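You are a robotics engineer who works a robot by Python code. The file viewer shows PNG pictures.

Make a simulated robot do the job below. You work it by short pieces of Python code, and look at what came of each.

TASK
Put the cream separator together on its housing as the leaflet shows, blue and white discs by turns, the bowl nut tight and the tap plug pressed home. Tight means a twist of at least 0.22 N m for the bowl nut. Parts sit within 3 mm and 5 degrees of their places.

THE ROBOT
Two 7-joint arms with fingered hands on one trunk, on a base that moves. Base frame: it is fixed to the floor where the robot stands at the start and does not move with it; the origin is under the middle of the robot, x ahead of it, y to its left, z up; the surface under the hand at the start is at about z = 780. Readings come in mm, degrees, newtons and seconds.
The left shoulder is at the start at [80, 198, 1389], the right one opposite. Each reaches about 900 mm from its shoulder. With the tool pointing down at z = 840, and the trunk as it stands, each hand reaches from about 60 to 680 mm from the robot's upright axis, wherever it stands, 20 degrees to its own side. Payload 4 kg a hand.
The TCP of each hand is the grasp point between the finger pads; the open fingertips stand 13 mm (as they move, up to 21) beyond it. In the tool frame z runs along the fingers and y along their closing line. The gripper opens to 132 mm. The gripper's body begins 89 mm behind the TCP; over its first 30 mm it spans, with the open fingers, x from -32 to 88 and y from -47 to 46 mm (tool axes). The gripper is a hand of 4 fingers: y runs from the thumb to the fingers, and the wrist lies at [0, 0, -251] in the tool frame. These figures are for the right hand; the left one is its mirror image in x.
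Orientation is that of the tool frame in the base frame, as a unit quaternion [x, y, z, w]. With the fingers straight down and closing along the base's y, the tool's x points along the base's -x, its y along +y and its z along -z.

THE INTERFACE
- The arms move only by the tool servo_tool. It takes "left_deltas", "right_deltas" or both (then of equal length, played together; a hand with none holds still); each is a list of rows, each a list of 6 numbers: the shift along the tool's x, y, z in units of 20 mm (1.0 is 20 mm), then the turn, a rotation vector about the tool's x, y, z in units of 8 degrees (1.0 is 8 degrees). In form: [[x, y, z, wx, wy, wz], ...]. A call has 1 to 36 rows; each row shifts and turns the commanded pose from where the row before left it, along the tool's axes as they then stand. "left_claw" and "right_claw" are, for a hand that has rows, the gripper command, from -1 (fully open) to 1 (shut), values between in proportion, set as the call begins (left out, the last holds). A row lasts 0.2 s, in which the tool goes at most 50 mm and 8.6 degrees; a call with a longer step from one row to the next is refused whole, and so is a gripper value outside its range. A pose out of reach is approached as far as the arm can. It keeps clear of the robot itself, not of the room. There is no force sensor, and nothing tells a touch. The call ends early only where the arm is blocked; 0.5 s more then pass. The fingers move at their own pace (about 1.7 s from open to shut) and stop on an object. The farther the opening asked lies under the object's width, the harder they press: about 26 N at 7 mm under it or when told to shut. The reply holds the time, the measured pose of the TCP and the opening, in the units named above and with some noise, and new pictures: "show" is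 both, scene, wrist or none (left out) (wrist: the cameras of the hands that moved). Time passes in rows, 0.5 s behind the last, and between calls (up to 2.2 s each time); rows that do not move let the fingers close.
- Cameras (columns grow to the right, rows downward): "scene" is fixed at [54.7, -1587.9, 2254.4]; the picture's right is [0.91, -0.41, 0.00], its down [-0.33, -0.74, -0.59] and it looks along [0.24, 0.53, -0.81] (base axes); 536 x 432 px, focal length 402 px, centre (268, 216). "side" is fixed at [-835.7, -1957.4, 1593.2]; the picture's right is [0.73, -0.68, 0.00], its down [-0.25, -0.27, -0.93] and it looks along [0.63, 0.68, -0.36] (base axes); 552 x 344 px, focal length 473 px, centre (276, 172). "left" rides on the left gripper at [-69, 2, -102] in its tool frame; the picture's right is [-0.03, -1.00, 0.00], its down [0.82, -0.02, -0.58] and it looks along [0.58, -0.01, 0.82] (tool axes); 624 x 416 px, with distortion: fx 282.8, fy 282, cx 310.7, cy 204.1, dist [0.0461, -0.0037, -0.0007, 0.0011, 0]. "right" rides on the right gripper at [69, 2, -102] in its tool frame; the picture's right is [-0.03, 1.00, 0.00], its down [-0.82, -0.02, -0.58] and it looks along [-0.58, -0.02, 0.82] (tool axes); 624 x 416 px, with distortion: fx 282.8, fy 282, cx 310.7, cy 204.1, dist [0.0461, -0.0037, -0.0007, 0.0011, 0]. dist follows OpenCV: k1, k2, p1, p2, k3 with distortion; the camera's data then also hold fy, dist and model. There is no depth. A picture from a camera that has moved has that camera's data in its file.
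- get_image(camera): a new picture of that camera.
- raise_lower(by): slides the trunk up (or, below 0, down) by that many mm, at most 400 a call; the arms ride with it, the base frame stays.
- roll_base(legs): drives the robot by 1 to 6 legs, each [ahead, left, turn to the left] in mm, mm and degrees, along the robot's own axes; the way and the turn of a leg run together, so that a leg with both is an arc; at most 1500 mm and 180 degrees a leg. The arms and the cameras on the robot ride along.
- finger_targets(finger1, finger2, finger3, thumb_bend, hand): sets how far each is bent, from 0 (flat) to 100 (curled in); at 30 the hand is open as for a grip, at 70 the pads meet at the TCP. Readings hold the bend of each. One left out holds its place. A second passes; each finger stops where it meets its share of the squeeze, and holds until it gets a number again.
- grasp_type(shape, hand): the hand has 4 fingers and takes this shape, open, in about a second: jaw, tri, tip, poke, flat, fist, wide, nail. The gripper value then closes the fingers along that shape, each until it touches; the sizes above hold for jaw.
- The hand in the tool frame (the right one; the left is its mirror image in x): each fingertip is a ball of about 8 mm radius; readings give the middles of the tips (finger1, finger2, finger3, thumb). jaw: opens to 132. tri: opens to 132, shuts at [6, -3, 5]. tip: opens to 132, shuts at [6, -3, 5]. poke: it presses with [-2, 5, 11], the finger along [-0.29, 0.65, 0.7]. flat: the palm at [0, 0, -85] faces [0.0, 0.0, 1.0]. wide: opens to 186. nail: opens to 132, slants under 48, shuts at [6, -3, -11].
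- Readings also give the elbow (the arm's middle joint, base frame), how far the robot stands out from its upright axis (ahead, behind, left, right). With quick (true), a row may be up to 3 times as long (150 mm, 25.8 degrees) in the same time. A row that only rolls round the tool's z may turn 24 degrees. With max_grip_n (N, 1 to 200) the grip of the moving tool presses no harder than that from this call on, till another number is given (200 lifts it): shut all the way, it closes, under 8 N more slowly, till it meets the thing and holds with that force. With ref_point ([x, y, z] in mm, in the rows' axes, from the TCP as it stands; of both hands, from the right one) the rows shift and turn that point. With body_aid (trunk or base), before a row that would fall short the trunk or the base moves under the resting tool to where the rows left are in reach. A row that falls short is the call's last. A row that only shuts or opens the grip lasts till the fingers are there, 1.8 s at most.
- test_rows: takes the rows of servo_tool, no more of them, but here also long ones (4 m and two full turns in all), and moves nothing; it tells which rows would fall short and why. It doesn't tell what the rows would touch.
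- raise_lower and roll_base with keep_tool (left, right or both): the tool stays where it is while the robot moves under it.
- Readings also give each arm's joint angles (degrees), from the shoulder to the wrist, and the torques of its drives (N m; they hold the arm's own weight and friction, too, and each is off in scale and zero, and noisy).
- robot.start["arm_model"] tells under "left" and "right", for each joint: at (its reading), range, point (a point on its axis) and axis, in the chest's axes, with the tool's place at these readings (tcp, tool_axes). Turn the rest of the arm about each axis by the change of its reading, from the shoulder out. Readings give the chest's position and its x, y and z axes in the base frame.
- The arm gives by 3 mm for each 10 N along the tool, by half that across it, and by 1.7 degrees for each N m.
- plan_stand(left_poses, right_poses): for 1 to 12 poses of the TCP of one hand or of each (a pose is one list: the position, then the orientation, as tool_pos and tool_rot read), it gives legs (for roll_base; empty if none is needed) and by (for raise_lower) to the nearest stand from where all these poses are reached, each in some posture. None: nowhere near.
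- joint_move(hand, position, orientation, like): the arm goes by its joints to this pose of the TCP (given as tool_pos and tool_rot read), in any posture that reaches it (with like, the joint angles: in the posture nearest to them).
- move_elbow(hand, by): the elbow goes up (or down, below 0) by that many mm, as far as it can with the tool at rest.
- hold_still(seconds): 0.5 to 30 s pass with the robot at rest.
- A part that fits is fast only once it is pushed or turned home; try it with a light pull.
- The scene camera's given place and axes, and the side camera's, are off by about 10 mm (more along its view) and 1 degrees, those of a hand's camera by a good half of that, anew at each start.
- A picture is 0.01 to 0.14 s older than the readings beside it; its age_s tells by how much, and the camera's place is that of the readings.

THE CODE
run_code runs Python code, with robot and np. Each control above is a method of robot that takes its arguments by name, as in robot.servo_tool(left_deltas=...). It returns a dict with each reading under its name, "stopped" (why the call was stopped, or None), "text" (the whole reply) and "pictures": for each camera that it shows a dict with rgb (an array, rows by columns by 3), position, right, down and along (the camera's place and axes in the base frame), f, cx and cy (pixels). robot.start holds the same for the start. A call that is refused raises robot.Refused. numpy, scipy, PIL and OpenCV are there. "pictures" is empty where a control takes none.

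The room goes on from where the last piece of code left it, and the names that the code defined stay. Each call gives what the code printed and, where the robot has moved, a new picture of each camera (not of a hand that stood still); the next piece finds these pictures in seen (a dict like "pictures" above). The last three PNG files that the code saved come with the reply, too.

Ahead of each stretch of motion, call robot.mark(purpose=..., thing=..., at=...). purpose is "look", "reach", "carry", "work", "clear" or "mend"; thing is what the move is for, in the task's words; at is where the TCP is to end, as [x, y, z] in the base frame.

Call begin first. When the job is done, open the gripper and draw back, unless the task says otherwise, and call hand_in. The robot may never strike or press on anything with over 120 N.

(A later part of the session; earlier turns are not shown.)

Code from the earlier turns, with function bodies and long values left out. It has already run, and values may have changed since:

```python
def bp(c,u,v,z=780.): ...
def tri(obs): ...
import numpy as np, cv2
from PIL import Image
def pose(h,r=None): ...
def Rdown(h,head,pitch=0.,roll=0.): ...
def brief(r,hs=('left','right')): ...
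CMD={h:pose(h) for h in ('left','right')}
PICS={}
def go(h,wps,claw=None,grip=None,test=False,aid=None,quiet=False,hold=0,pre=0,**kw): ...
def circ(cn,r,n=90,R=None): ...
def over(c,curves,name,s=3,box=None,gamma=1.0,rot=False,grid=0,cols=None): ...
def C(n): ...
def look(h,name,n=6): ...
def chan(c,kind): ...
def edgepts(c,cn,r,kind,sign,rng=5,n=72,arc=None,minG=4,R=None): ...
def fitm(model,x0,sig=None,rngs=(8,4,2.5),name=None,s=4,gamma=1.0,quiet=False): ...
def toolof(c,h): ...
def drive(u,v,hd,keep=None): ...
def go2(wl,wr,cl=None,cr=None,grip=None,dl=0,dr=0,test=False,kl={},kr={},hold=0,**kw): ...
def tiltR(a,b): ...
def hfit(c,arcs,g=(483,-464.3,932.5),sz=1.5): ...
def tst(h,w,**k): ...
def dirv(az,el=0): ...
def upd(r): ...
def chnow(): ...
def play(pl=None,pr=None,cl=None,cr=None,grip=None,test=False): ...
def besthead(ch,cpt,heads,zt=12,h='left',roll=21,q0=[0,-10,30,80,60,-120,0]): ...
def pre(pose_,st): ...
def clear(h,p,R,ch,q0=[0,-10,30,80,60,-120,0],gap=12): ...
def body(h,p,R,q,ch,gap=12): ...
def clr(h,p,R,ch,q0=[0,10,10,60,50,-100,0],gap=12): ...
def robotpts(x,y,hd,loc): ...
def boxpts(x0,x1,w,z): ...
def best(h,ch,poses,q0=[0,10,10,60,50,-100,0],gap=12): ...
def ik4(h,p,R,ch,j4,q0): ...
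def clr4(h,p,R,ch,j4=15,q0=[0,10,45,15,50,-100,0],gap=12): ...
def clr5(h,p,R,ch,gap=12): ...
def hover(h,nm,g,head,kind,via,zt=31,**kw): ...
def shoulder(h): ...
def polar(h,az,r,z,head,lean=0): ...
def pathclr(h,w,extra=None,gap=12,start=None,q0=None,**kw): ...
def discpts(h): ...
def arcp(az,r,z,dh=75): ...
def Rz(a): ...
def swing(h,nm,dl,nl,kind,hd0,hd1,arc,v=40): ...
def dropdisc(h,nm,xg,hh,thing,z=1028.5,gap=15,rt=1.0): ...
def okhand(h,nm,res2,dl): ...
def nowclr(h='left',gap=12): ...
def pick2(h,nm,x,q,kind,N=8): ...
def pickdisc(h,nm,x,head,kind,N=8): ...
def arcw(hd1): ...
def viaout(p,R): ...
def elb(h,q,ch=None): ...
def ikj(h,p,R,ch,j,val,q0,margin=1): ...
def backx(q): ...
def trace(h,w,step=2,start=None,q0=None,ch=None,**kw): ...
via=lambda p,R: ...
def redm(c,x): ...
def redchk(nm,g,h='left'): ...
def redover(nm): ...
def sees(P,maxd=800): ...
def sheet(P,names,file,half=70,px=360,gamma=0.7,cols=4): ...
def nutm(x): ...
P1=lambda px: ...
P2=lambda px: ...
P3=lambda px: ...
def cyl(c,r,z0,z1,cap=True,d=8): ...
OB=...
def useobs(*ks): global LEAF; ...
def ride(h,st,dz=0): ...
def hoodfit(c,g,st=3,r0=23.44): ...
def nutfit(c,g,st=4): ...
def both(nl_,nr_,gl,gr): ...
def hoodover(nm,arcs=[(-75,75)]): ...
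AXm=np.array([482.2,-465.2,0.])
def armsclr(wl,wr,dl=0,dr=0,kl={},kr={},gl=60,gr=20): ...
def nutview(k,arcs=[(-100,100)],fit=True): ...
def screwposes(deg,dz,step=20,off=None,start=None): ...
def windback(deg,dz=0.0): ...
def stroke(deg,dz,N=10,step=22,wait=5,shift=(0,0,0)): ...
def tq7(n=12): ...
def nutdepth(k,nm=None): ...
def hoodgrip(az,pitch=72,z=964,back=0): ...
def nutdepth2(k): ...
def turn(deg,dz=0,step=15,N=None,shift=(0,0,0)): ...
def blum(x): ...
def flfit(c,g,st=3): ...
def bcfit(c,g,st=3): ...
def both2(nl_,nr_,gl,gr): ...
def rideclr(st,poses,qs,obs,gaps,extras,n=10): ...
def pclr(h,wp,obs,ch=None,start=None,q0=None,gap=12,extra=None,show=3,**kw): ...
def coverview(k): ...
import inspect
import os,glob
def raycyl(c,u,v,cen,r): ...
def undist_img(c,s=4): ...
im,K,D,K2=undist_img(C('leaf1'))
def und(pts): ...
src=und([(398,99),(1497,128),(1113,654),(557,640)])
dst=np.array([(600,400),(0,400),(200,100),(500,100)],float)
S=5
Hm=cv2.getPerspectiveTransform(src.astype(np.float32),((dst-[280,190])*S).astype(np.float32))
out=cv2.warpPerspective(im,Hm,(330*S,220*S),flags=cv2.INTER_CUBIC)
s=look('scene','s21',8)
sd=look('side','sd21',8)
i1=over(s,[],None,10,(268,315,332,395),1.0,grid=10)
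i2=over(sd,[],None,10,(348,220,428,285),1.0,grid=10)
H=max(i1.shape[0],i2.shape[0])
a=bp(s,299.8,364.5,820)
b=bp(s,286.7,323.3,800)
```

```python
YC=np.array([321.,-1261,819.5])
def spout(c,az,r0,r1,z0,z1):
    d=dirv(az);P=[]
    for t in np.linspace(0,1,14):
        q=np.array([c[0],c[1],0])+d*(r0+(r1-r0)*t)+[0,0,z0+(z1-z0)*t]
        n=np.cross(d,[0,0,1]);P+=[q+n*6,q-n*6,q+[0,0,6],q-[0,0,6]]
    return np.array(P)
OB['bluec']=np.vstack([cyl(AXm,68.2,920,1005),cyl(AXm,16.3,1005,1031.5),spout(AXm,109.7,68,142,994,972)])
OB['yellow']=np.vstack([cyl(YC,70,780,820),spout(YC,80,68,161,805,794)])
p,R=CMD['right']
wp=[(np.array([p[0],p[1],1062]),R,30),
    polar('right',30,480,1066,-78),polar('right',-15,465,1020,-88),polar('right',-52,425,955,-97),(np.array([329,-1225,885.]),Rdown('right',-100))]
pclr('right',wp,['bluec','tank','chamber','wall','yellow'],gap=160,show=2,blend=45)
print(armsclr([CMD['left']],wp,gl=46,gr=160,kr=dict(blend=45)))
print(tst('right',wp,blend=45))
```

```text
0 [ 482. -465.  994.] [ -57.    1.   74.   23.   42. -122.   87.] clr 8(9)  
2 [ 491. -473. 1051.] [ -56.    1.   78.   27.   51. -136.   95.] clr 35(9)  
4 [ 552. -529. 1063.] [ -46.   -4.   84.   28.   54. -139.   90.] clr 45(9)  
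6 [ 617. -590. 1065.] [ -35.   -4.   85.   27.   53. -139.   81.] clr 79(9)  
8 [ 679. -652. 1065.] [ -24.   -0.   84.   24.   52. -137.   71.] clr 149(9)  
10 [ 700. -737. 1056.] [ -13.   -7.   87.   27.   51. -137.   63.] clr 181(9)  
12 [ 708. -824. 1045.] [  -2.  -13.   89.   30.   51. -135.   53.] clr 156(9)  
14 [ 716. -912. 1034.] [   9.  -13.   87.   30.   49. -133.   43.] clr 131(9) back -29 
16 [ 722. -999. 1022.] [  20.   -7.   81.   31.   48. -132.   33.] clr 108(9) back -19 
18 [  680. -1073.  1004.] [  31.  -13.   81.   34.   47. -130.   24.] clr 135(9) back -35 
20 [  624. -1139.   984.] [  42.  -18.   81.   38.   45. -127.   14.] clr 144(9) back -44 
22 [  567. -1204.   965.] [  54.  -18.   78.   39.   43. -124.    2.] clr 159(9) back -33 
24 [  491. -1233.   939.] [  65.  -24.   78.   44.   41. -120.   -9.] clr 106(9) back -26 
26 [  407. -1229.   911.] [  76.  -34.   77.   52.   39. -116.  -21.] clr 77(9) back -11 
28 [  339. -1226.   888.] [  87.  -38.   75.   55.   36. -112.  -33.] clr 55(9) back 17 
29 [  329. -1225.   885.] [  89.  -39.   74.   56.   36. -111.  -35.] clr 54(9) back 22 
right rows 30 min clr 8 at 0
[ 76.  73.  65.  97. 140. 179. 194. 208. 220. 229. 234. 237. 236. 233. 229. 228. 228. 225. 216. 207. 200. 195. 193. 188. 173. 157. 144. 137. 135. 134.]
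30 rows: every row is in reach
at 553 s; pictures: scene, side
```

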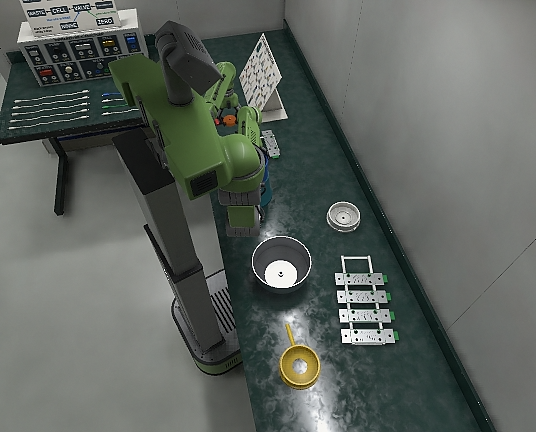

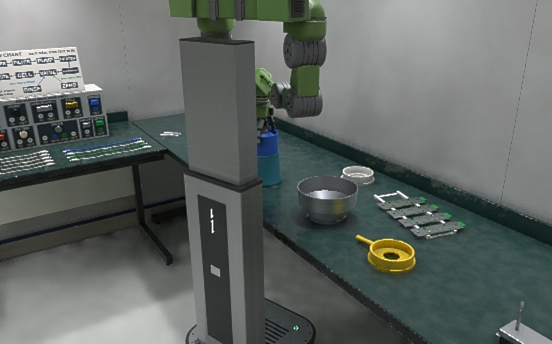

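```python
p,R=CMD['right']
robot.mark(purpose='clear',thing='blue cover',at=[482,-465,1052])
r=go('right',[(np.array([p[0],p[1],1052.]),R,30)],claw=-0.75,pre=3)
cR=look('right','bcR24',3);cL=look('left','bcL24',3)
xb=bcfit(cR,[482,-464.8,1005]);
xn=fitm(lambda x:[(cR,x[:3],16.28,'or',1,[(70,290)]),(cR,x[:3],8.0,'lum',-1,[(0,360)])],[482,-464.8,1031.5],sig=[4,4,1.5],rngs=(8,4,2))
print('rel',xb[:3]-xn+[0,0,1031.5],xb[3:])
i1=over(cR,[circ(xn,16.28,40),circ(xb[:3],68.2)],None,2.5,(150,0,470,260),0.7,grid=20)
i2=over(cL,[circ(xb[:3]-[0,0,83],68.2)],None,4.5,(270,272,430,416),0.7,rot=True)
def side(ims,f='a.png'):
    H=max(i.shape[0] for i in ims);Image.fromarray(np.hstack([np.pad(i,((0,H-i.shape[0]),(0,4),(0,0))) for i in ims])).save(f)
side([i1,i2])
ok=np.linalg.norm((xb[:3]-xn)[:2])<2.5 and abs(xb[2]-xn[2]+1031.5-1005)<3
if ok:
    robot.mark(purpose='reach',thing='yellow cover',at=[321,-1261,809])
    wp=[polar('right',50,480,1064,-74),polar('right',25,480,1060,-79),polar('right',-15,465,1020,-88),polar('right',-52,425,955,-97),(np.array([329,-1225,885.]),Rdown('right',-100))]
    r=go('right',wp,blend=45)
    c=look('right','y1',4)
```

```text
rows 7 err [-0.61  0.78 -1.4 ] [0.07 0.09 0.25]
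t 556.0 stopped None base [174.4, -721.4, 7.9]
 right pos [ 481.8 -463.9 1050.6] z-axis [-0.002, 0.001, -1.0] gap 163.2 bend [15.0, 16.0, 16.0, 8.0] J [-57.6, 2.0, 83.7, 18.0, 47.4, -130.4, 92.2]
   tq [-0.37, 13.43, 11.35, 6.83, 0.07, -0.13, 0.01]
fit [481.45, -463.9, 1004.95, 0.24, 0.16] n [22, 56, 53] med [0.16, 0.14, 0.09]
fit [481.55, -463.91, 1033.61] n [43, 72] med [0.3, 0.09]
rel [  -0.1     0.01 1002.84] [0.24 0.16]
rows 29 err [ 1.5 -0.7 -0.6] [-0.25 -0.06  0.18]
t 563.0 stopped None base [174.4, -721.4, 7.9]
 right pos [  330.5 -1225.7   884.4] z-axis [0.001, -0.004, -1.0] gap 163.2 bend [15.0, 16.0, 16.0, 8.0] J [89.1, -34.5, 63.6, 65.5, 38.6, -115.7, -32.9]
   tq [-0.47, 4.14, 9.4, 7.57, -0.04, -0.04, 0.03]
at 563 s; pictures: scene, right, side, a.png
```

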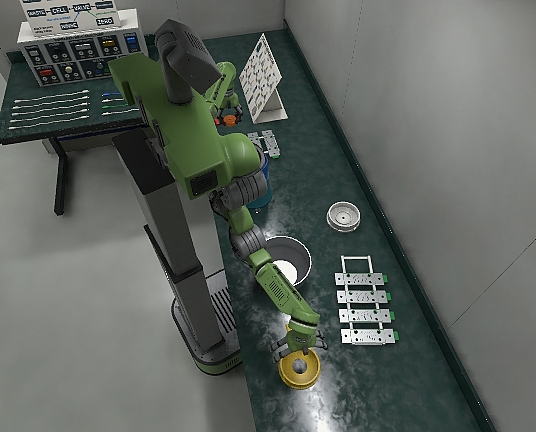

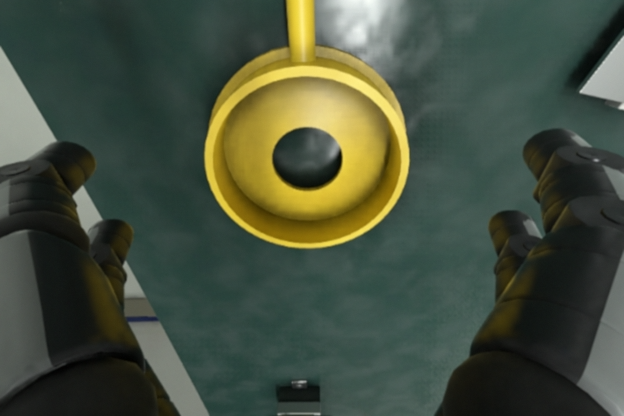

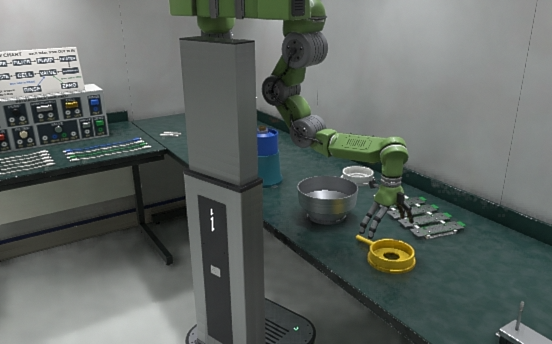

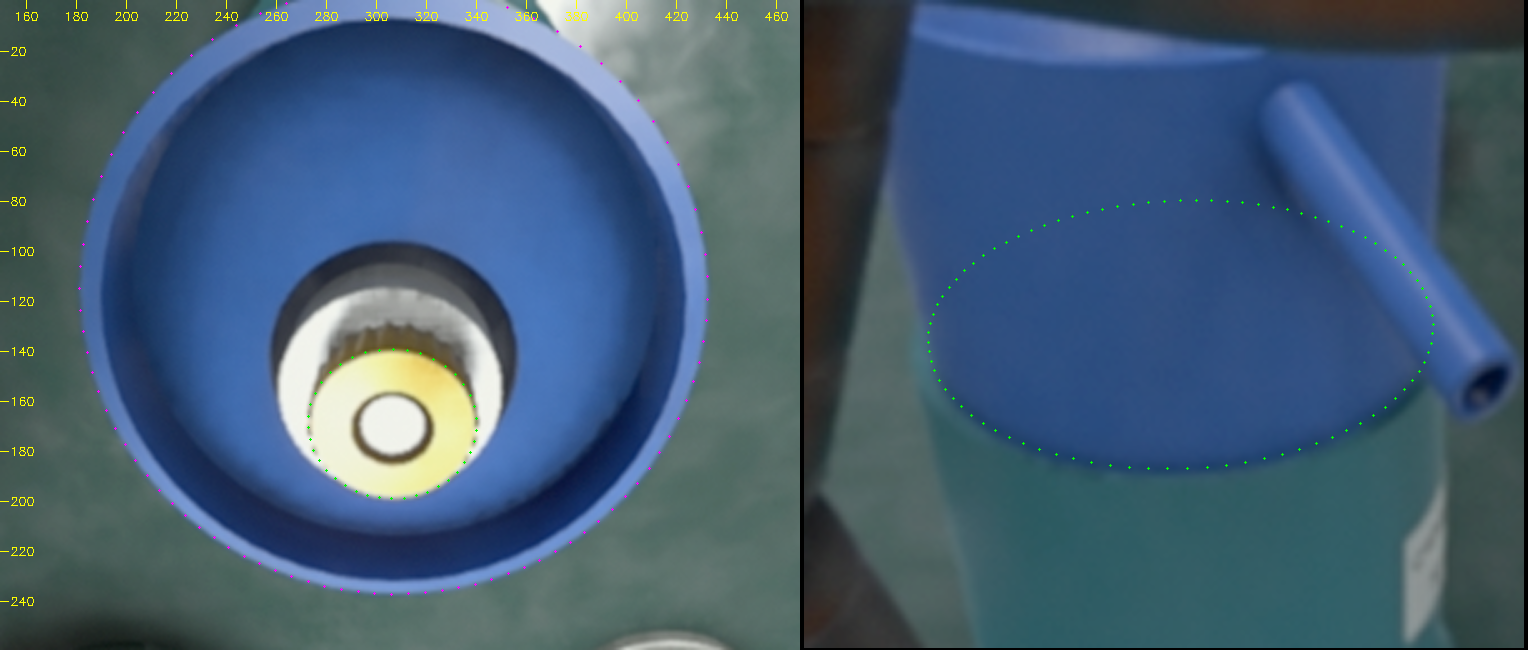

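```python
c=C('y1')
g=bp(c,307,150,819.5);print(g)
xy_=fitm(lambda x:[(c,x[:3],68.19,'yel',1,[(150,360),(0,10)]),(c,x[:3],x[3],'lum',-1,[(0,60),(100,360)]),(c,[x[0],x[1],x[4]],x[5],'yel',-1,[(0,360)]),(c,[x[0],x[1],x[6]],x[7],'yel',1,[(35,68),(95,125)])],list(g)+[63.8,808,24,780,73],sig=[9,9,4,1,8,4,1,2],rngs=(8,4,2),name='a.png',s=4)
def spoutaz(c,cen,rows,z,kind='yel',ucen=300,hw=30):
    im=chan(c,kind);o=[]
    for v in rows:
        l=im[v,ucen-hw:ucen+hw];th=(l.max()+np.median(np.r_[l[:6],l[-6:]]))/2;w=np.clip((l-th)/8+.5,0,1)
        u=ucen-hw+(w*np.arange(2*hw)).sum()/w.sum();P=bp(c,u,v,z);d=P-cen
        o.append((v,round(u,1),round(w.sum(),1),round(np.hypot(d[0],d[1]),1),round(np.degrees(np.arctan2(d[1],d[0])),1)))
    return o
print(spoutaz(c,xy_[:3],range(2,42,6),803))
```

```text
[  325.28 -1236.49   819.5 ]
fit [324.28, -1241.07, 822.42, 63.91, 824.81, 21.94, 780.09, 73.7] n [3, 12, 72, 1] med [1.31, 0.52, 0.17, 0.04]
[(2, np.float64(300.0), np.float64(27.0), np.float64(80.2), np.float64(80.8)), (8, np.float64(300.0), np.float64(27.0), np.float64(77.7), np.float64(80.9)), (14, np.float64(300.5), np.float64(26.0), np.float64(75.2), np.float64(80.9)), (20, np.float64(300.5), np.float64(26.0), np.float64(72.6), np.float64(81.0)), (26, np.float64(300.7), np.float64(25.6), np.float64(69.9), np.float64(81.0)), (32, np.float64(301.0), np.float64(25.0), np.float64(67.2), np.float64(81.1)), (38, np.float64(301.3), np.float64(25.7), np.float64(64.4), np.float64(81.0))]
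at 563 s; pictures: a.png
```

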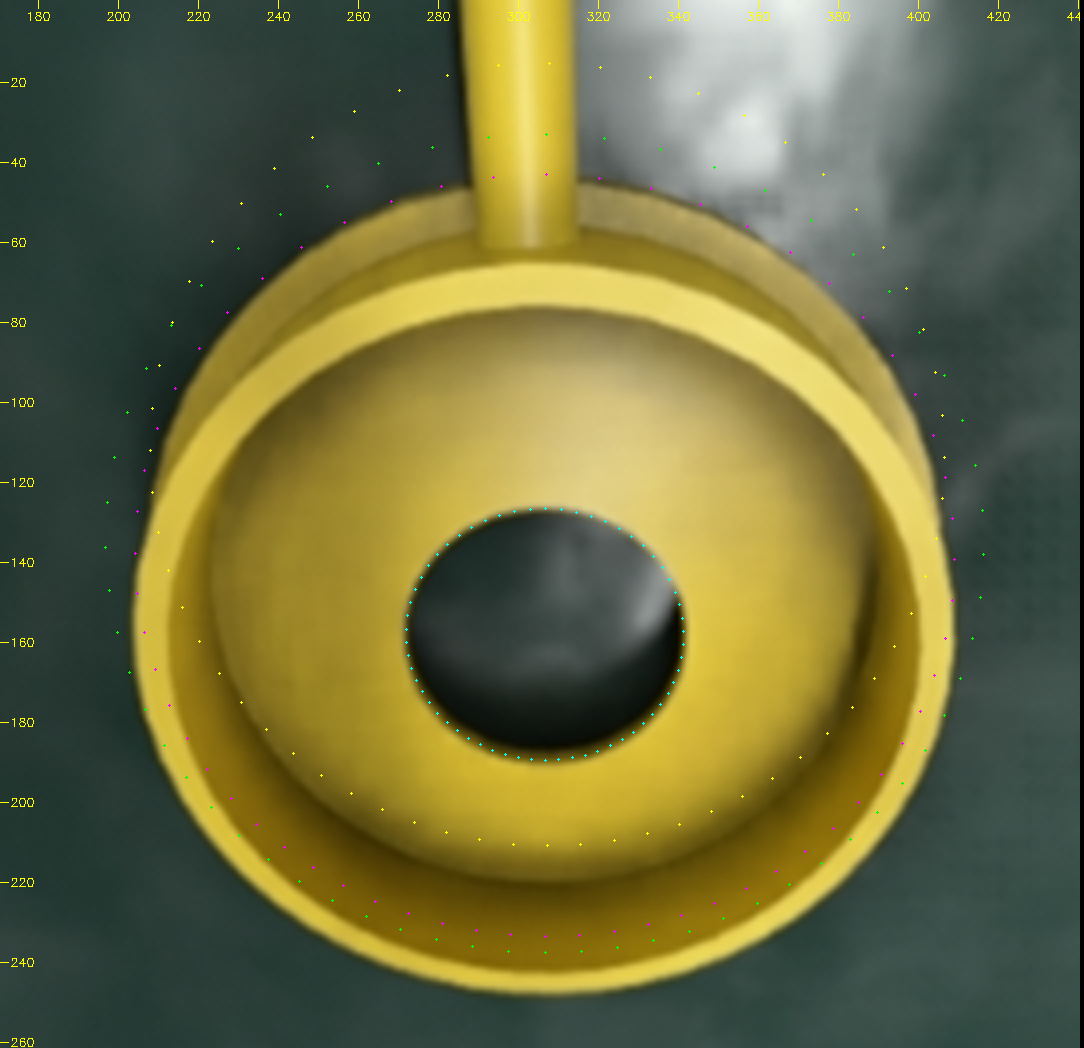

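```python
g=(bp(c,305,65,820)+bp(c,307,248,820))/2;print(g,np.linalg.norm(bp(c,305,65,820)-bp(c,307,248,820)))
xy_=fitm(lambda x:[(c,x[:3],68.19,'lum',1,[(0,360)]),(c,x[:3],x[3],'lum',-1,[(0,360)]),(c,[x[0],x[1],x[4]],x[5],'yel',-1,[(0,360)]),(c,[x[0],x[1],x[6]],x[7],'yel',1,[(25,68),(95,135)])],list(g)+[63.8,813,24,790,73],sig=[9,9,4,1,8,4,1,2],rngs=(6,3,2),name='a.png',s=4)
print(spoutaz(c,xy_[:3],range(2,42,6),803))
```

```text
[  320.9  -1254.66   820.  ] 135.37403162702995
fit [320.95, -1255.63, 818.19, 62.86, 795.04, 25.96, 787.22, 74.41] n [71, 72, 72, 8] med [0.11, 0.1, 0.19, 0.18]
[(2, np.float64(300.0), np.float64(27.0), np.float64(95.1), np.float64(80.2)), (8, np.float64(300.0), np.float64(27.0), np.float64(92.6), np.float64(80.3)), (14, np.float64(300.5), np.float64(26.0), np.float64(90.1), np.float64(80.2)), (20, np.float64(300.5), np.float64(26.0), np.float64(87.5), np.float64(80.3)), (26, np.float64(300.7), np.float64(25.6), np.float64(84.8), np.float64(80.4)), (32, np.float64(301.0), np.float64(25.0), np.float64(82.1), np.float64(80.3)), (38, np.float64(301.3), np.float64(25.7), np.float64(79.3), np.float64(80.3))]
at 563 s; pictures: a.png
```

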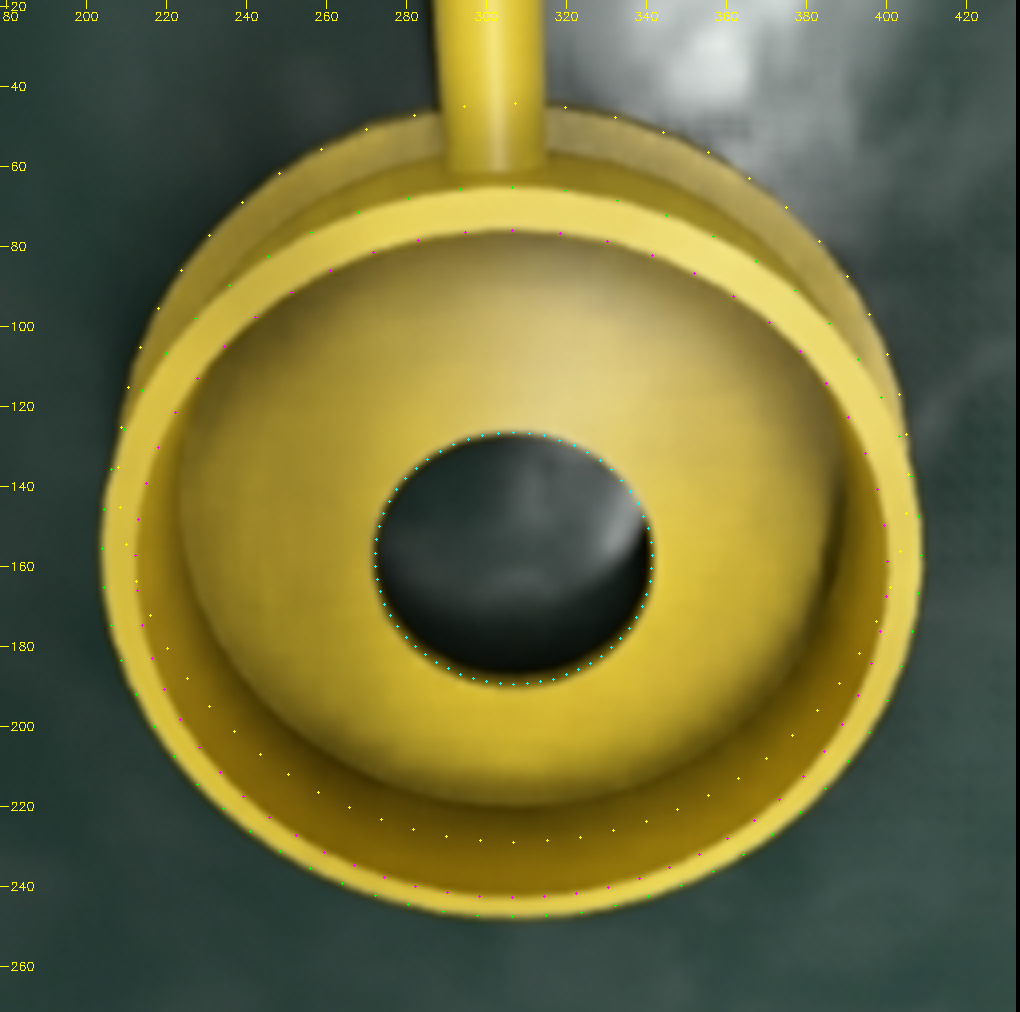

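```python
YC=xy_[:3].copy()
RY=Rdown('right',-99.7)
robot.mark(purpose='reach',thing='yellow cover',at=[321,-1255.6,807])
r=go('right',[(np.array([YC[0],YC[1],850.]),RY,30),(np.array([YC[0],YC[1],807.]),RY,18)],blend=20)
def yfit(c,g,st=3,name=None):
    return fitm(lambda x:[(c,x[:3],68.19,'yel',1,[(0,360)],tiltR(*x[3:])),(c,x[:3],62.86,'lum',-1,[(0,360)],tiltR(*x[3:]))],list(g)+[0,0],sig=[4,4,3,st,st],rngs=(8,4,2),name=name,s=2.5)
c=look('right','y2',3);x2=yfit(c,YC,name='a.png');T=toolof(PICS['y2'],'right');print('in tool',T[1].inv().apply(x2[:3]-T[0]))
```

```text
rows 5 err [ 1.15 -0.27  1.4 ] [0.   0.   0.37]
t 564.5 stopped None base [174.4, -721.4, 7.9]
 right pos [  322.1 -1255.9   808.4] z-axis [0.0, 0.0, -1.0] gap 163.2 bend [15.0, 16.0, 16.0, 8.0] J [91.1, -20.0, 49.2, 53.2, 30.5, -99.1, -43.6]
   tq [-0.48, 6.76, 9.22, 7.05, -0.03, -0.02, -0.02]
fit [320.45, -1255.82, 818.62, -0.03, 0.12] n [64, 68] med [0.11, 0.15]
in tool [ -0.22   1.43 -12.18]
at 564 s; pictures: scene, right, side, a.png
```

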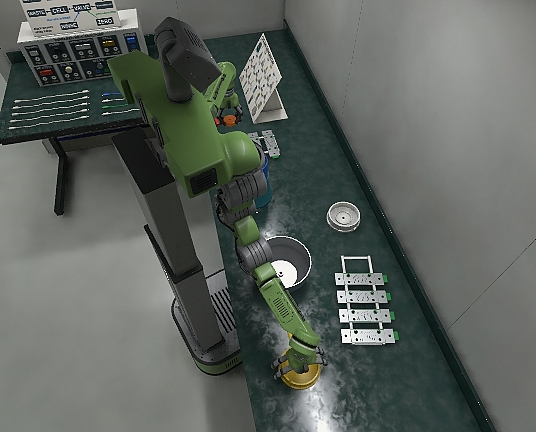

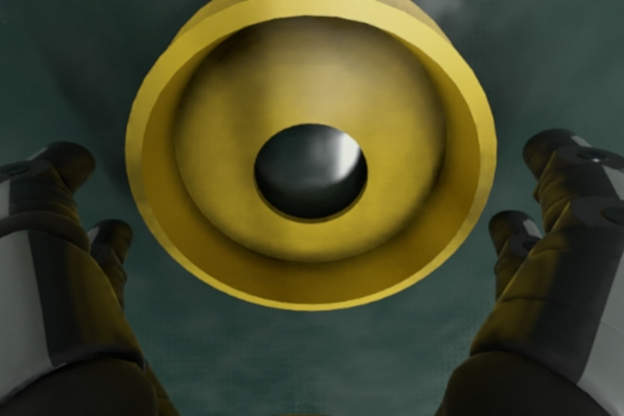

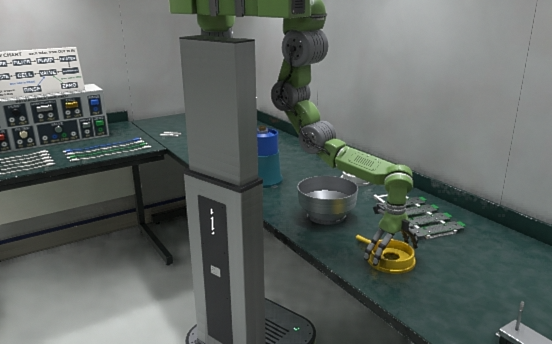

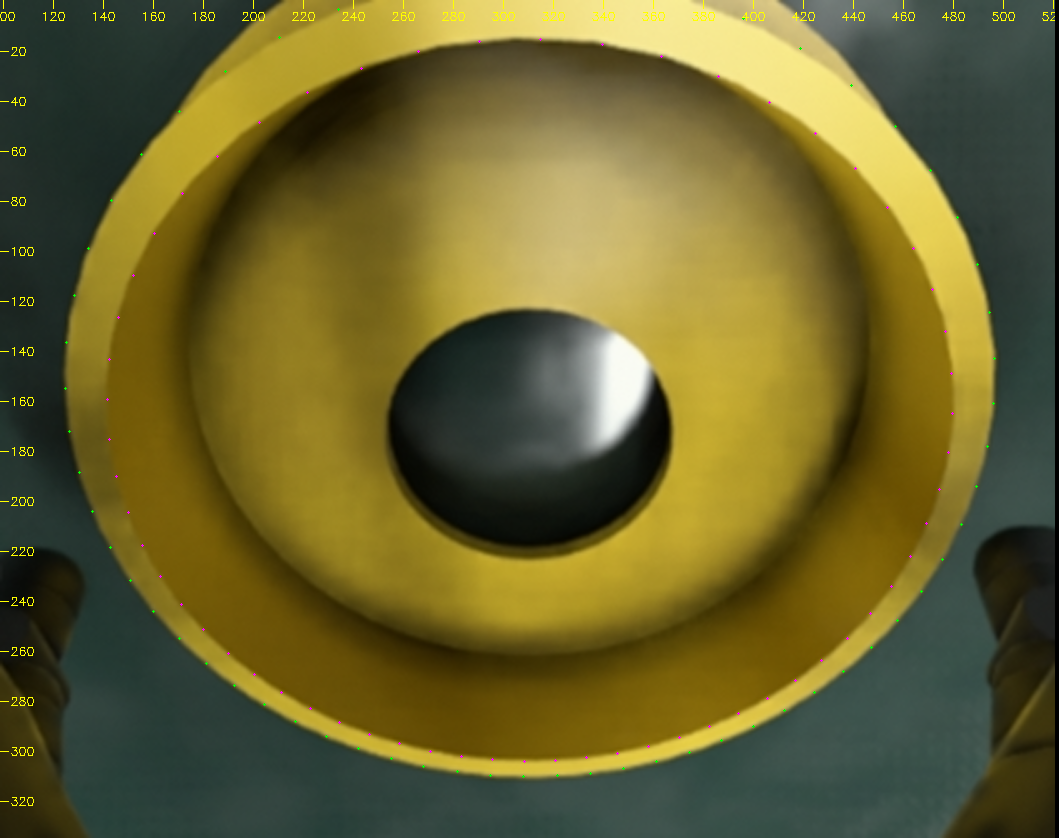

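```python
r=upd(robot.servo_tool(right_deltas=[[0.]*6],right_claw=-0.30,max_grip_n=11));brief(r,('right',));print(r['right_fingertips'])
c=look('right','y3',3);x3=yfit(c,x2[:3]);T=toolof(PICS['y3'],'right');print('in tool',T[1].inv().apply(x3[:3]-T[0]))
if 122<r['right_finger_gap']<132:
    robot.mark(purpose='carry',thing='yellow cover',at=[482,-465,1024])
    p,R=CMD['right'];r=go('right',[(p+[0,0,30],R,15)])
    c=look('right','y4',3);T4=toolof(PICS['y4'],'right');x4=yfit(c,T4[0]+T4[1].apply(T[1].inv().apply(x3[:3]-T[0])),name='a.png');YCL=T4[1].inv().apply(x4[:3]-T4[0]);print('in tool',YCL)
```

```text
t 566.0 stopped None base [174.4, -721.4, 7.9]
 right pos [  321.  -1256.1   808.1] z-axis [0.001, -0.002, -1.0] gap 126.6 bend [32.0, 33.0, 32.0, 32.0] J [91.3, -20.0, 49.2, 53.2, 30.6, -99.0, -43.8]
   tq [-0.92, 6.86, 8.83, 6.54, -0.08, -0.21, -0.06]
[[19.1, 69.6, 4.6], [-18.0, 69.7, 5.7], [-18.5, -71.1, 5.0], [18.9, -71.2, 4.7]]
fit [319.92, -1254.34, 818.0, 0.03, 0.09] n [51, 59] med [0.12, 0.13]
in tool [  0.45  -0.63 -12.07]
rows 3 err [-0.15 -0.67  1.4 ] [-0.16  0.01  0.21]
t 567.1 stopped None base [174.4, -721.4, 7.9]
 right pos [  320.8 -1256.3   838.4] z-axis [-0.0, -0.003, -1.0] gap 126.3 bend [32.0, 33.0, 32.0, 32.0] J [91.2, -22.8, 53.9, 54.6, 32.3, -103.3, -41.7]
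   tq [-1.07, 7.93, 9.25, 7.15, 0.05, -0.21, 0.04]
fit [321.07, -1254.93, 847.57, -0.37, 0.29] n [52, 59] med [0.11, 0.15]
in tool [  0.51  -0.52 -11.96]
at 567 s; pictures: scene, right, side, a.png
```

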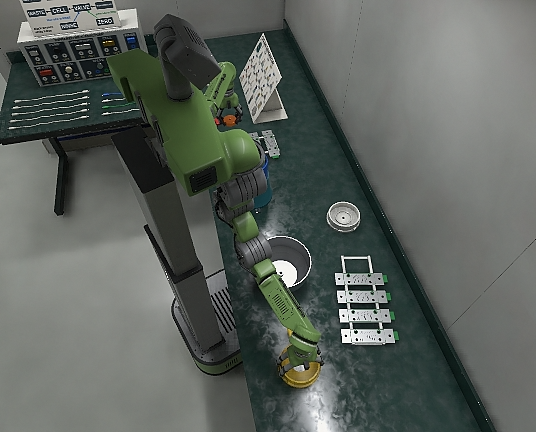

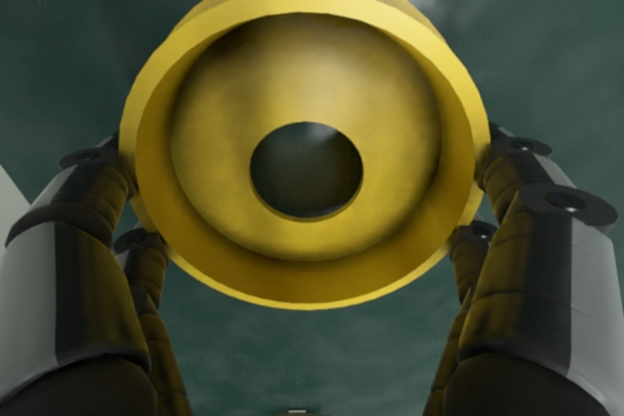

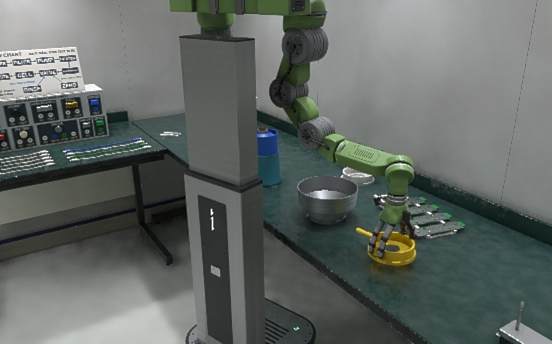

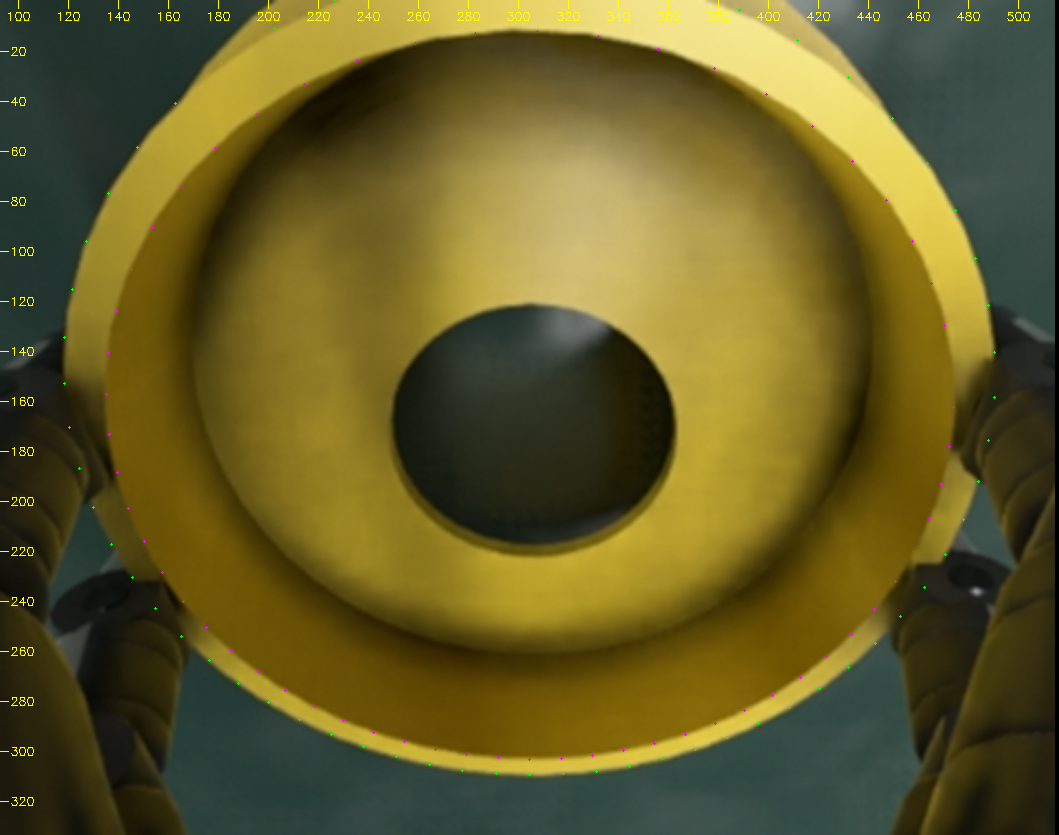

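```python
sd2=look('side','sd22',6)
def tippix(c,box):
    im=chan(c,'yel')[box[1]:box[3],box[0]:box[2]];w=np.clip((im-25)/60,0,1)
    ys,xs=np.mgrid[box[1]:box[3],box[0]:box[2]];return (w*xs).sum()/w.sum(),(w*ys).sum()/w.sum(),w.sum()
a=tippix(sd,(350,226,362,244));b=tippix(sd2,(350,218,362,238));print(a,b)
A=bp(sd,a[0],a[1],794.5);B=bp(sd2,b[0],b[1],794.5+29.4);print(A,B,B-A)
def facet(nm,x,r,kind,sg):
    c=C(nm);e=edgepts(c,x[:3],r,kind,sg,2.5,arc=[(0,360)],n=720) if 'n' in inspect.signature(edgepts).parameters else None
    P=np.array([bp(c,u,v,x[2]) for u,v in e])-x[:3];a=np.arctan2(P[:,1],P[:,0]);d=np.hypot(P[:,0],P[:,1])-r;m=np.abs(d-np.median(d))<0.6
    o=[(n,abs(z),np.degrees(np.angle(z))/n) for n in (24,32,36,40,48,64) for z in [np.mean((d[m]-d[m].mean())*np.exp(1j*n*a[m]))]]
    return np.round(max(o,key=lambda t:t[1]),3)
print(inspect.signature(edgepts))
try:
    for nm,x in(('y2',x2),('y3',x3),('y4',x4)): print(nm,facet(nm,x,62.86,'lum',-1))
except Exception as e: print(e)
ext=np.vstack([circ([0,0,26.5],74.4,30),circ([0,0,-12],68,30),[[x,0,12] for x in range(70,166,10)]])
RY2=Rdown('right',49.7)
off=RY2.apply(YCL)
wp=[(np.array([345,-1256,890.]),Rdown('right',-96)),polar('right',-52,435,965,-68),polar('right',-15,465,1030,-31),polar('right',25,480,1076,9),polar('right',52,481,1082,38),(np.array([AXm[0]-off[0],AXm[1]-off[1],1076.]),RY2,25)]
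pclr('right',wp,['bluec','tank','chamber','wall'],gap=127,show=2,blend=45,extra=ext)
print(armsclr([CMD['left']],wp+[(wp[-1][0]-[0,0,55],RY2)],gl=46,gr=163,kr=dict(blend=45)))
print(tst('right',wp,blend=45))
```

```text
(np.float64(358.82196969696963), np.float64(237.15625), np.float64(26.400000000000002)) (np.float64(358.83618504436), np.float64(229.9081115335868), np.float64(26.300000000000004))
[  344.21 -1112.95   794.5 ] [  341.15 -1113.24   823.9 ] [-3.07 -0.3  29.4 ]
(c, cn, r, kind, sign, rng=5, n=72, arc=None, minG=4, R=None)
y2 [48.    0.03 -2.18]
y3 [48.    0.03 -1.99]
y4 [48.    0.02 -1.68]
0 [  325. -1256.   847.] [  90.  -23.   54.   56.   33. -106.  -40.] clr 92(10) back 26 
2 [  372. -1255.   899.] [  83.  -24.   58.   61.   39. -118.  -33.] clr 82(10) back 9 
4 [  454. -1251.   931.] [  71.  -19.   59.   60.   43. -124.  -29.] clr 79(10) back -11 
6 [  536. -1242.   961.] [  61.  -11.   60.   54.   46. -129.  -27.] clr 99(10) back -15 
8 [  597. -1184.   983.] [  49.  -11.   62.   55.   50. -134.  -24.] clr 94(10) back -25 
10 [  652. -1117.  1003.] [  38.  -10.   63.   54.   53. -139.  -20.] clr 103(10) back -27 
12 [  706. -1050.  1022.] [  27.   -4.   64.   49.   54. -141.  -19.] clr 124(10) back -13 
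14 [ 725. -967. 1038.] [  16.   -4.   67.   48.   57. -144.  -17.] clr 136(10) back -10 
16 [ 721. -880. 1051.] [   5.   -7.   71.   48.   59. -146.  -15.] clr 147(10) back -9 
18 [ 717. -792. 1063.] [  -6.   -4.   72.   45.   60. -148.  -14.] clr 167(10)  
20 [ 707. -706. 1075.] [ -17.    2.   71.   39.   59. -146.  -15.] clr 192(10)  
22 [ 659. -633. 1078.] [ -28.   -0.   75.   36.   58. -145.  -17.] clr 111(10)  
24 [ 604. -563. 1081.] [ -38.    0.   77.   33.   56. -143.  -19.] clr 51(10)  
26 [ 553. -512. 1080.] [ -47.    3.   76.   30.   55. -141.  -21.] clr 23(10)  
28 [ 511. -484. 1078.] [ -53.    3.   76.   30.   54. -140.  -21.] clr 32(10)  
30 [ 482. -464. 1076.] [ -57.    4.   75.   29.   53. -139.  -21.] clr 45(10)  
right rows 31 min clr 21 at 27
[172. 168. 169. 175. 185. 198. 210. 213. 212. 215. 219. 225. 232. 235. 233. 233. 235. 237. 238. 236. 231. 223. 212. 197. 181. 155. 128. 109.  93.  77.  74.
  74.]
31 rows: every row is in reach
at 567 s; pictures: scene, side
```

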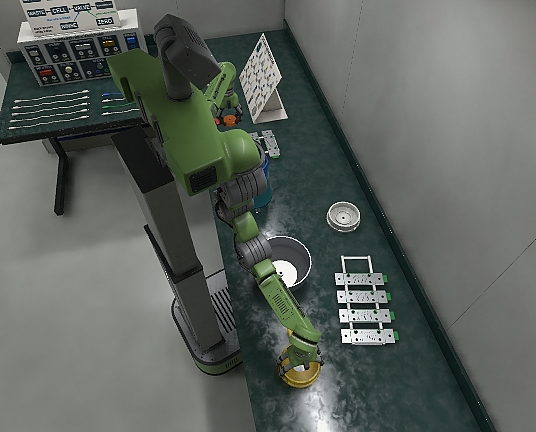

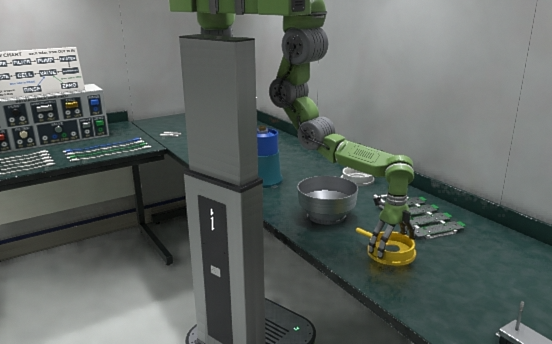

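```python
RY2=Rdown('right',49.1);off=RY2.apply(YCL)
wp[-1]=(np.array([AXm[0]-off[0],AXm[1]-off[1],1070.]),RY2,25)
r=go('right',wp,blend=45)
def yview(k):
    cR=look('right','yR%d'%k,3);TR=toolof(PICS['yR%d'%k],'right');xx=yfit(cR,TR[0]+TR[1].apply(YCL));print('in tool',TR[1].inv().apply(xx[:3]-TR[0]))
    cL=look('left','yL%d'%k,3)
    ims=[over(cR,[circ([AXm[0],AXm[1],1031.5],16.28,40),circ(xx[:3],68.2),circ([AXm[0],AXm[1],1005],68.2)],None,2.5,(110,0,500,330),0.8,grid=20)]
    side(ims);return cR,xx
cR,xx=yview(1)
```

```text
rows 31 err [-1.84  0.08  0.6 ] [ 0.35 -0.22  0.03]
t 574.5 stopped None base [174.4, -721.4, 7.9]
 right pos [ 480.3 -464.4 1070.6] z-axis [0.004, 0.006, -1.0] gap 126.0 bend [31.0, 32.0, 33.0, 32.0] J [-57.8, 2.7, 76.8, 29.7, 53.5, -139.6, -20.0]
   tq [-0.87, 14.57, 11.73, 7.3, 0.07, -0.13, -0.01]
fit [481.18, -463.17, 1081.16, 0.86, -0.36] n [53, 50] med [0.15, 0.17]
in tool [  0.01   0.86 -11.54]
at 575 s; pictures: scene, right, side, a.png
```

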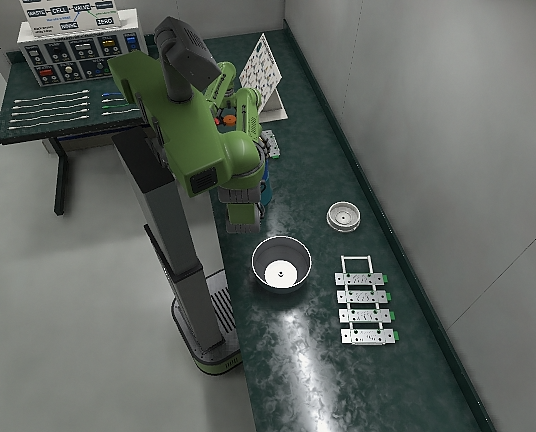

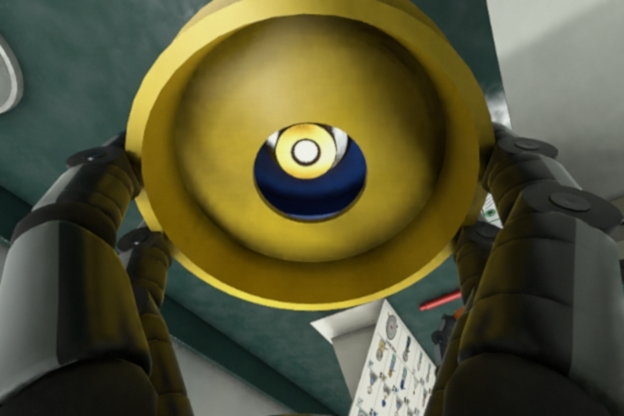

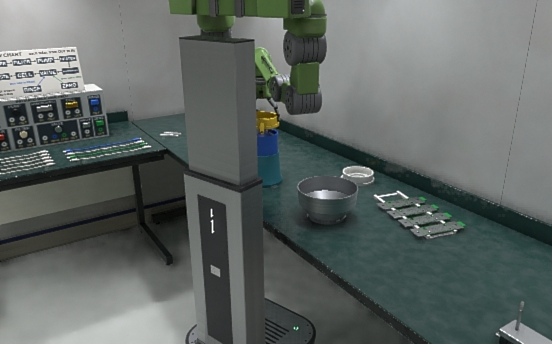

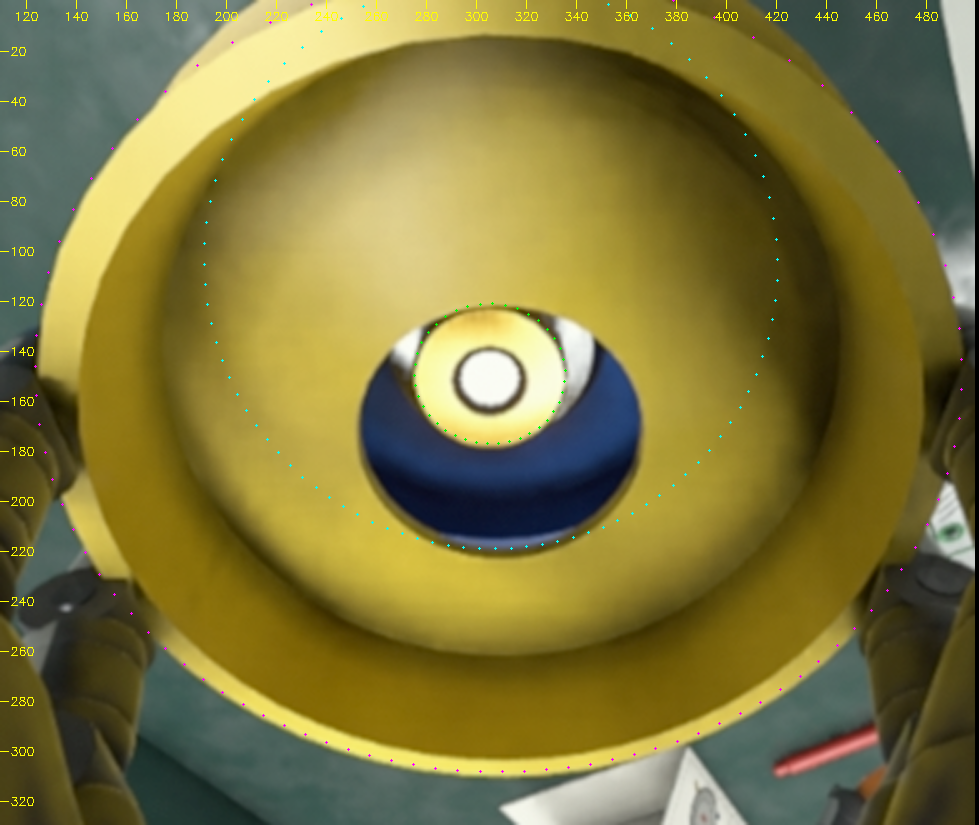

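```python
def nutrel(cR,xx):
    xn=fitm(lambda x:[(cR,x[:3],16.28,'or',1,[(-60,160)]),(cR,x[:3],8.0,'lum',-1,[(0,360)]),(cR,x[:3],6.5,'lum',1,[(0,360)])],[482,-464.8,1032.],sig=[4,4,0.5],rngs=(5,2.5,2))
    d=xx[:3]-xn+[0,0,1032];print('rel nut',d);return d
d=nutrel(cR,xx)
p,R=CMD['right'];pm=pose('right')[0]
r=go('right',[(p+[-d[0]*.7,-d[1]*.7,-15],R,15),(p+[-d[0]*.7,-d[1]*.7,1048.5-d[2]],R,10)],blend=5)
cR,xx=yview(2);d=nutrel(cR,xx)
cL=C('yL2');i2=over(cL,[circ([482,-464.5,1005],68.2)],None,4.5,(270,330,430,416),0.7,rot=True);Image.fromarray(i2).save('b.png')
```

```text
fit [482.42, -464.98, 1032.3] n [44, 72, 72] med [0.66, 0.07, 0.46]
rel nut [  -1.24    1.81 1080.85]
rows 4 err [-2.11  0.84  1.15] [ 0.1   0.05 -0.07]
t 575.9 stopped None base [174.4, -721.4, 7.9]
 right pos [ 480.9 -464.9 1038.8] z-axis [-0.001, 0.002, -1.0] gap 126.2 bend [31.0, 32.0, 33.0, 32.0] J [-57.7, 1.8, 71.3, 32.7, 49.5, -133.8, -24.2]
   tq [-0.51, 13.51, 12.02, 7.88, 0.06, -0.18, 0.0]
fit [481.26, -465.27, 1049.25, 0.62, -0.29] n [52, 54] med [0.17, 0.17]
in tool [  0.01   0.91 -11.61]
fit [482.1, -465.76, 1032.12] n [40, 72, 72] med [0.52, 0.15, 0.83]
rel nut [  -0.84    0.49 1049.13]
at 576 s; pictures: scene, right, side, a.png, b.png
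```

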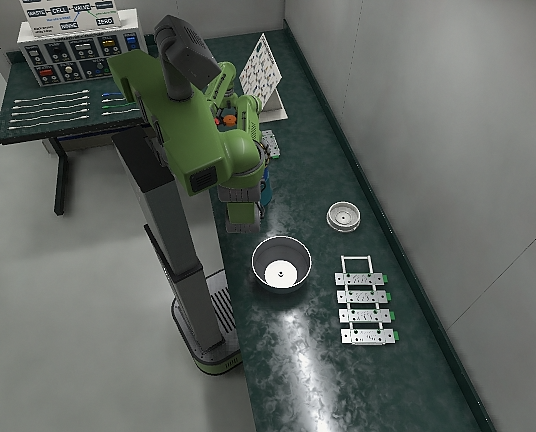

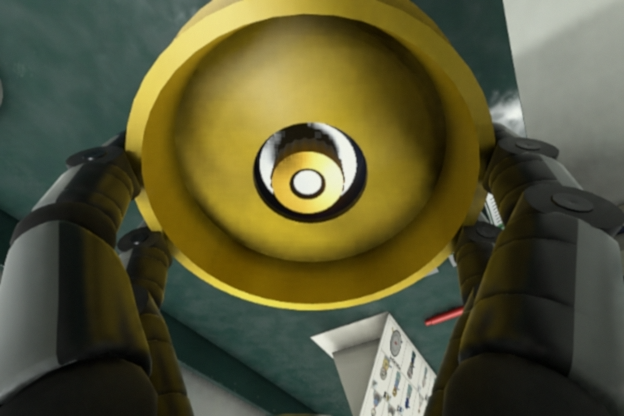

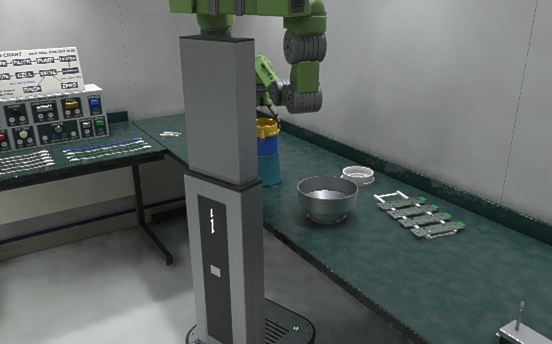

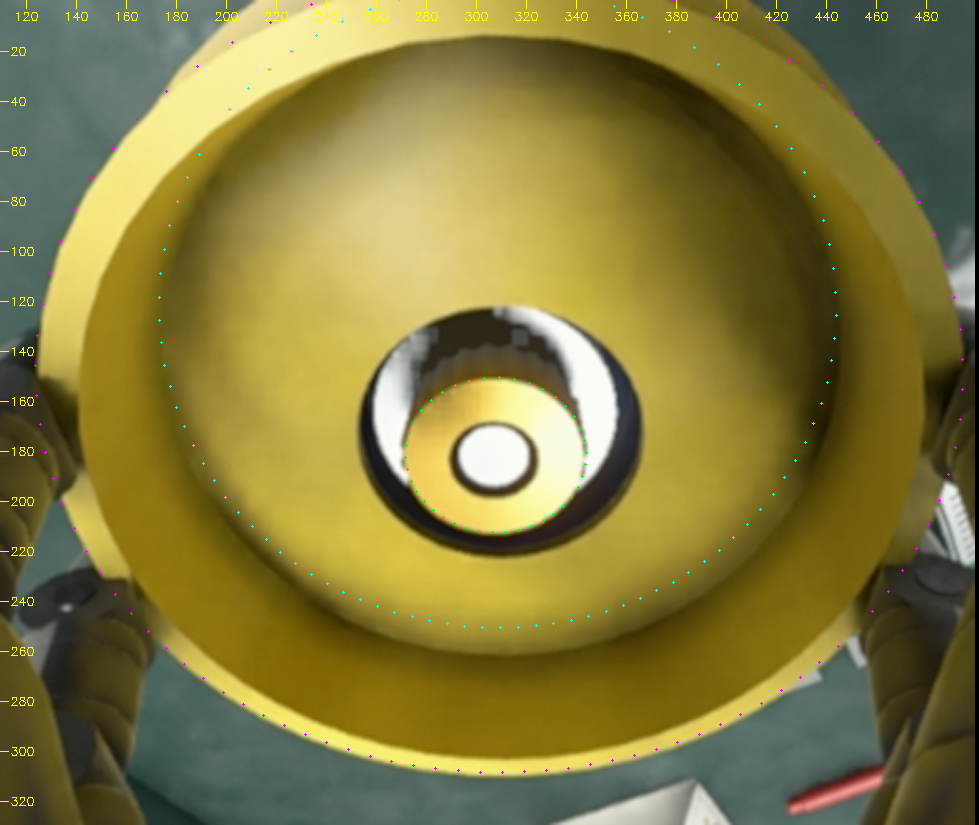

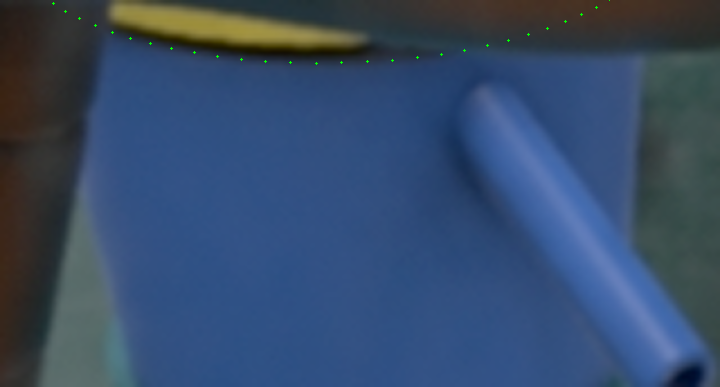

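```python
p,R=CMD['right']
r=go('right',[(p+[0.9,-0.5,-3.5],R,3.5),(p+[0.9,-0.5,-11.5],R,2.8)],blend=2)
cR,xx=yview(3);d=nutrel(cR,xx)
cL=C('yL3');i2=over(cL,[circ([482,-464.5,1005],68.2)],None,4.5,(270,330,430,416),0.7,rot=True);Image.fromarray(i2).save('b.png')
```

```text
rows 4 err [-0.11  1.34  2.35] [ 0.05 -0.1  -0.07]
t 577.1 stopped None base [174.4, -721.4, 7.9]
 right pos [ 483.8 -464.9 1028.5] z-axis [0.002, 0.001, -1.0] gap 126.3 bend [31.0, 32.0, 33.0, 32.0] J [-57.4, 1.7, 69.7, 33.4, 48.3, -132.1, -25.7]
   tq [0.34, 12.97, 10.34, 6.49, -0.32, -0.42, -0.03]
fit [482.64, -464.77, 1038.08, 0.3, 0.09] n [54, 55] med [0.16, 0.16]
in tool [ -0.05   1.18 -11.69]
fit [481.45, -464.76, 1031.76] n [29, 72, 72] med [1.35, 0.18, 0.81]
rel nut [   1.18   -0.02 1038.32]
at 577 s; pictures: scene, right, side, a.png, b.png
```

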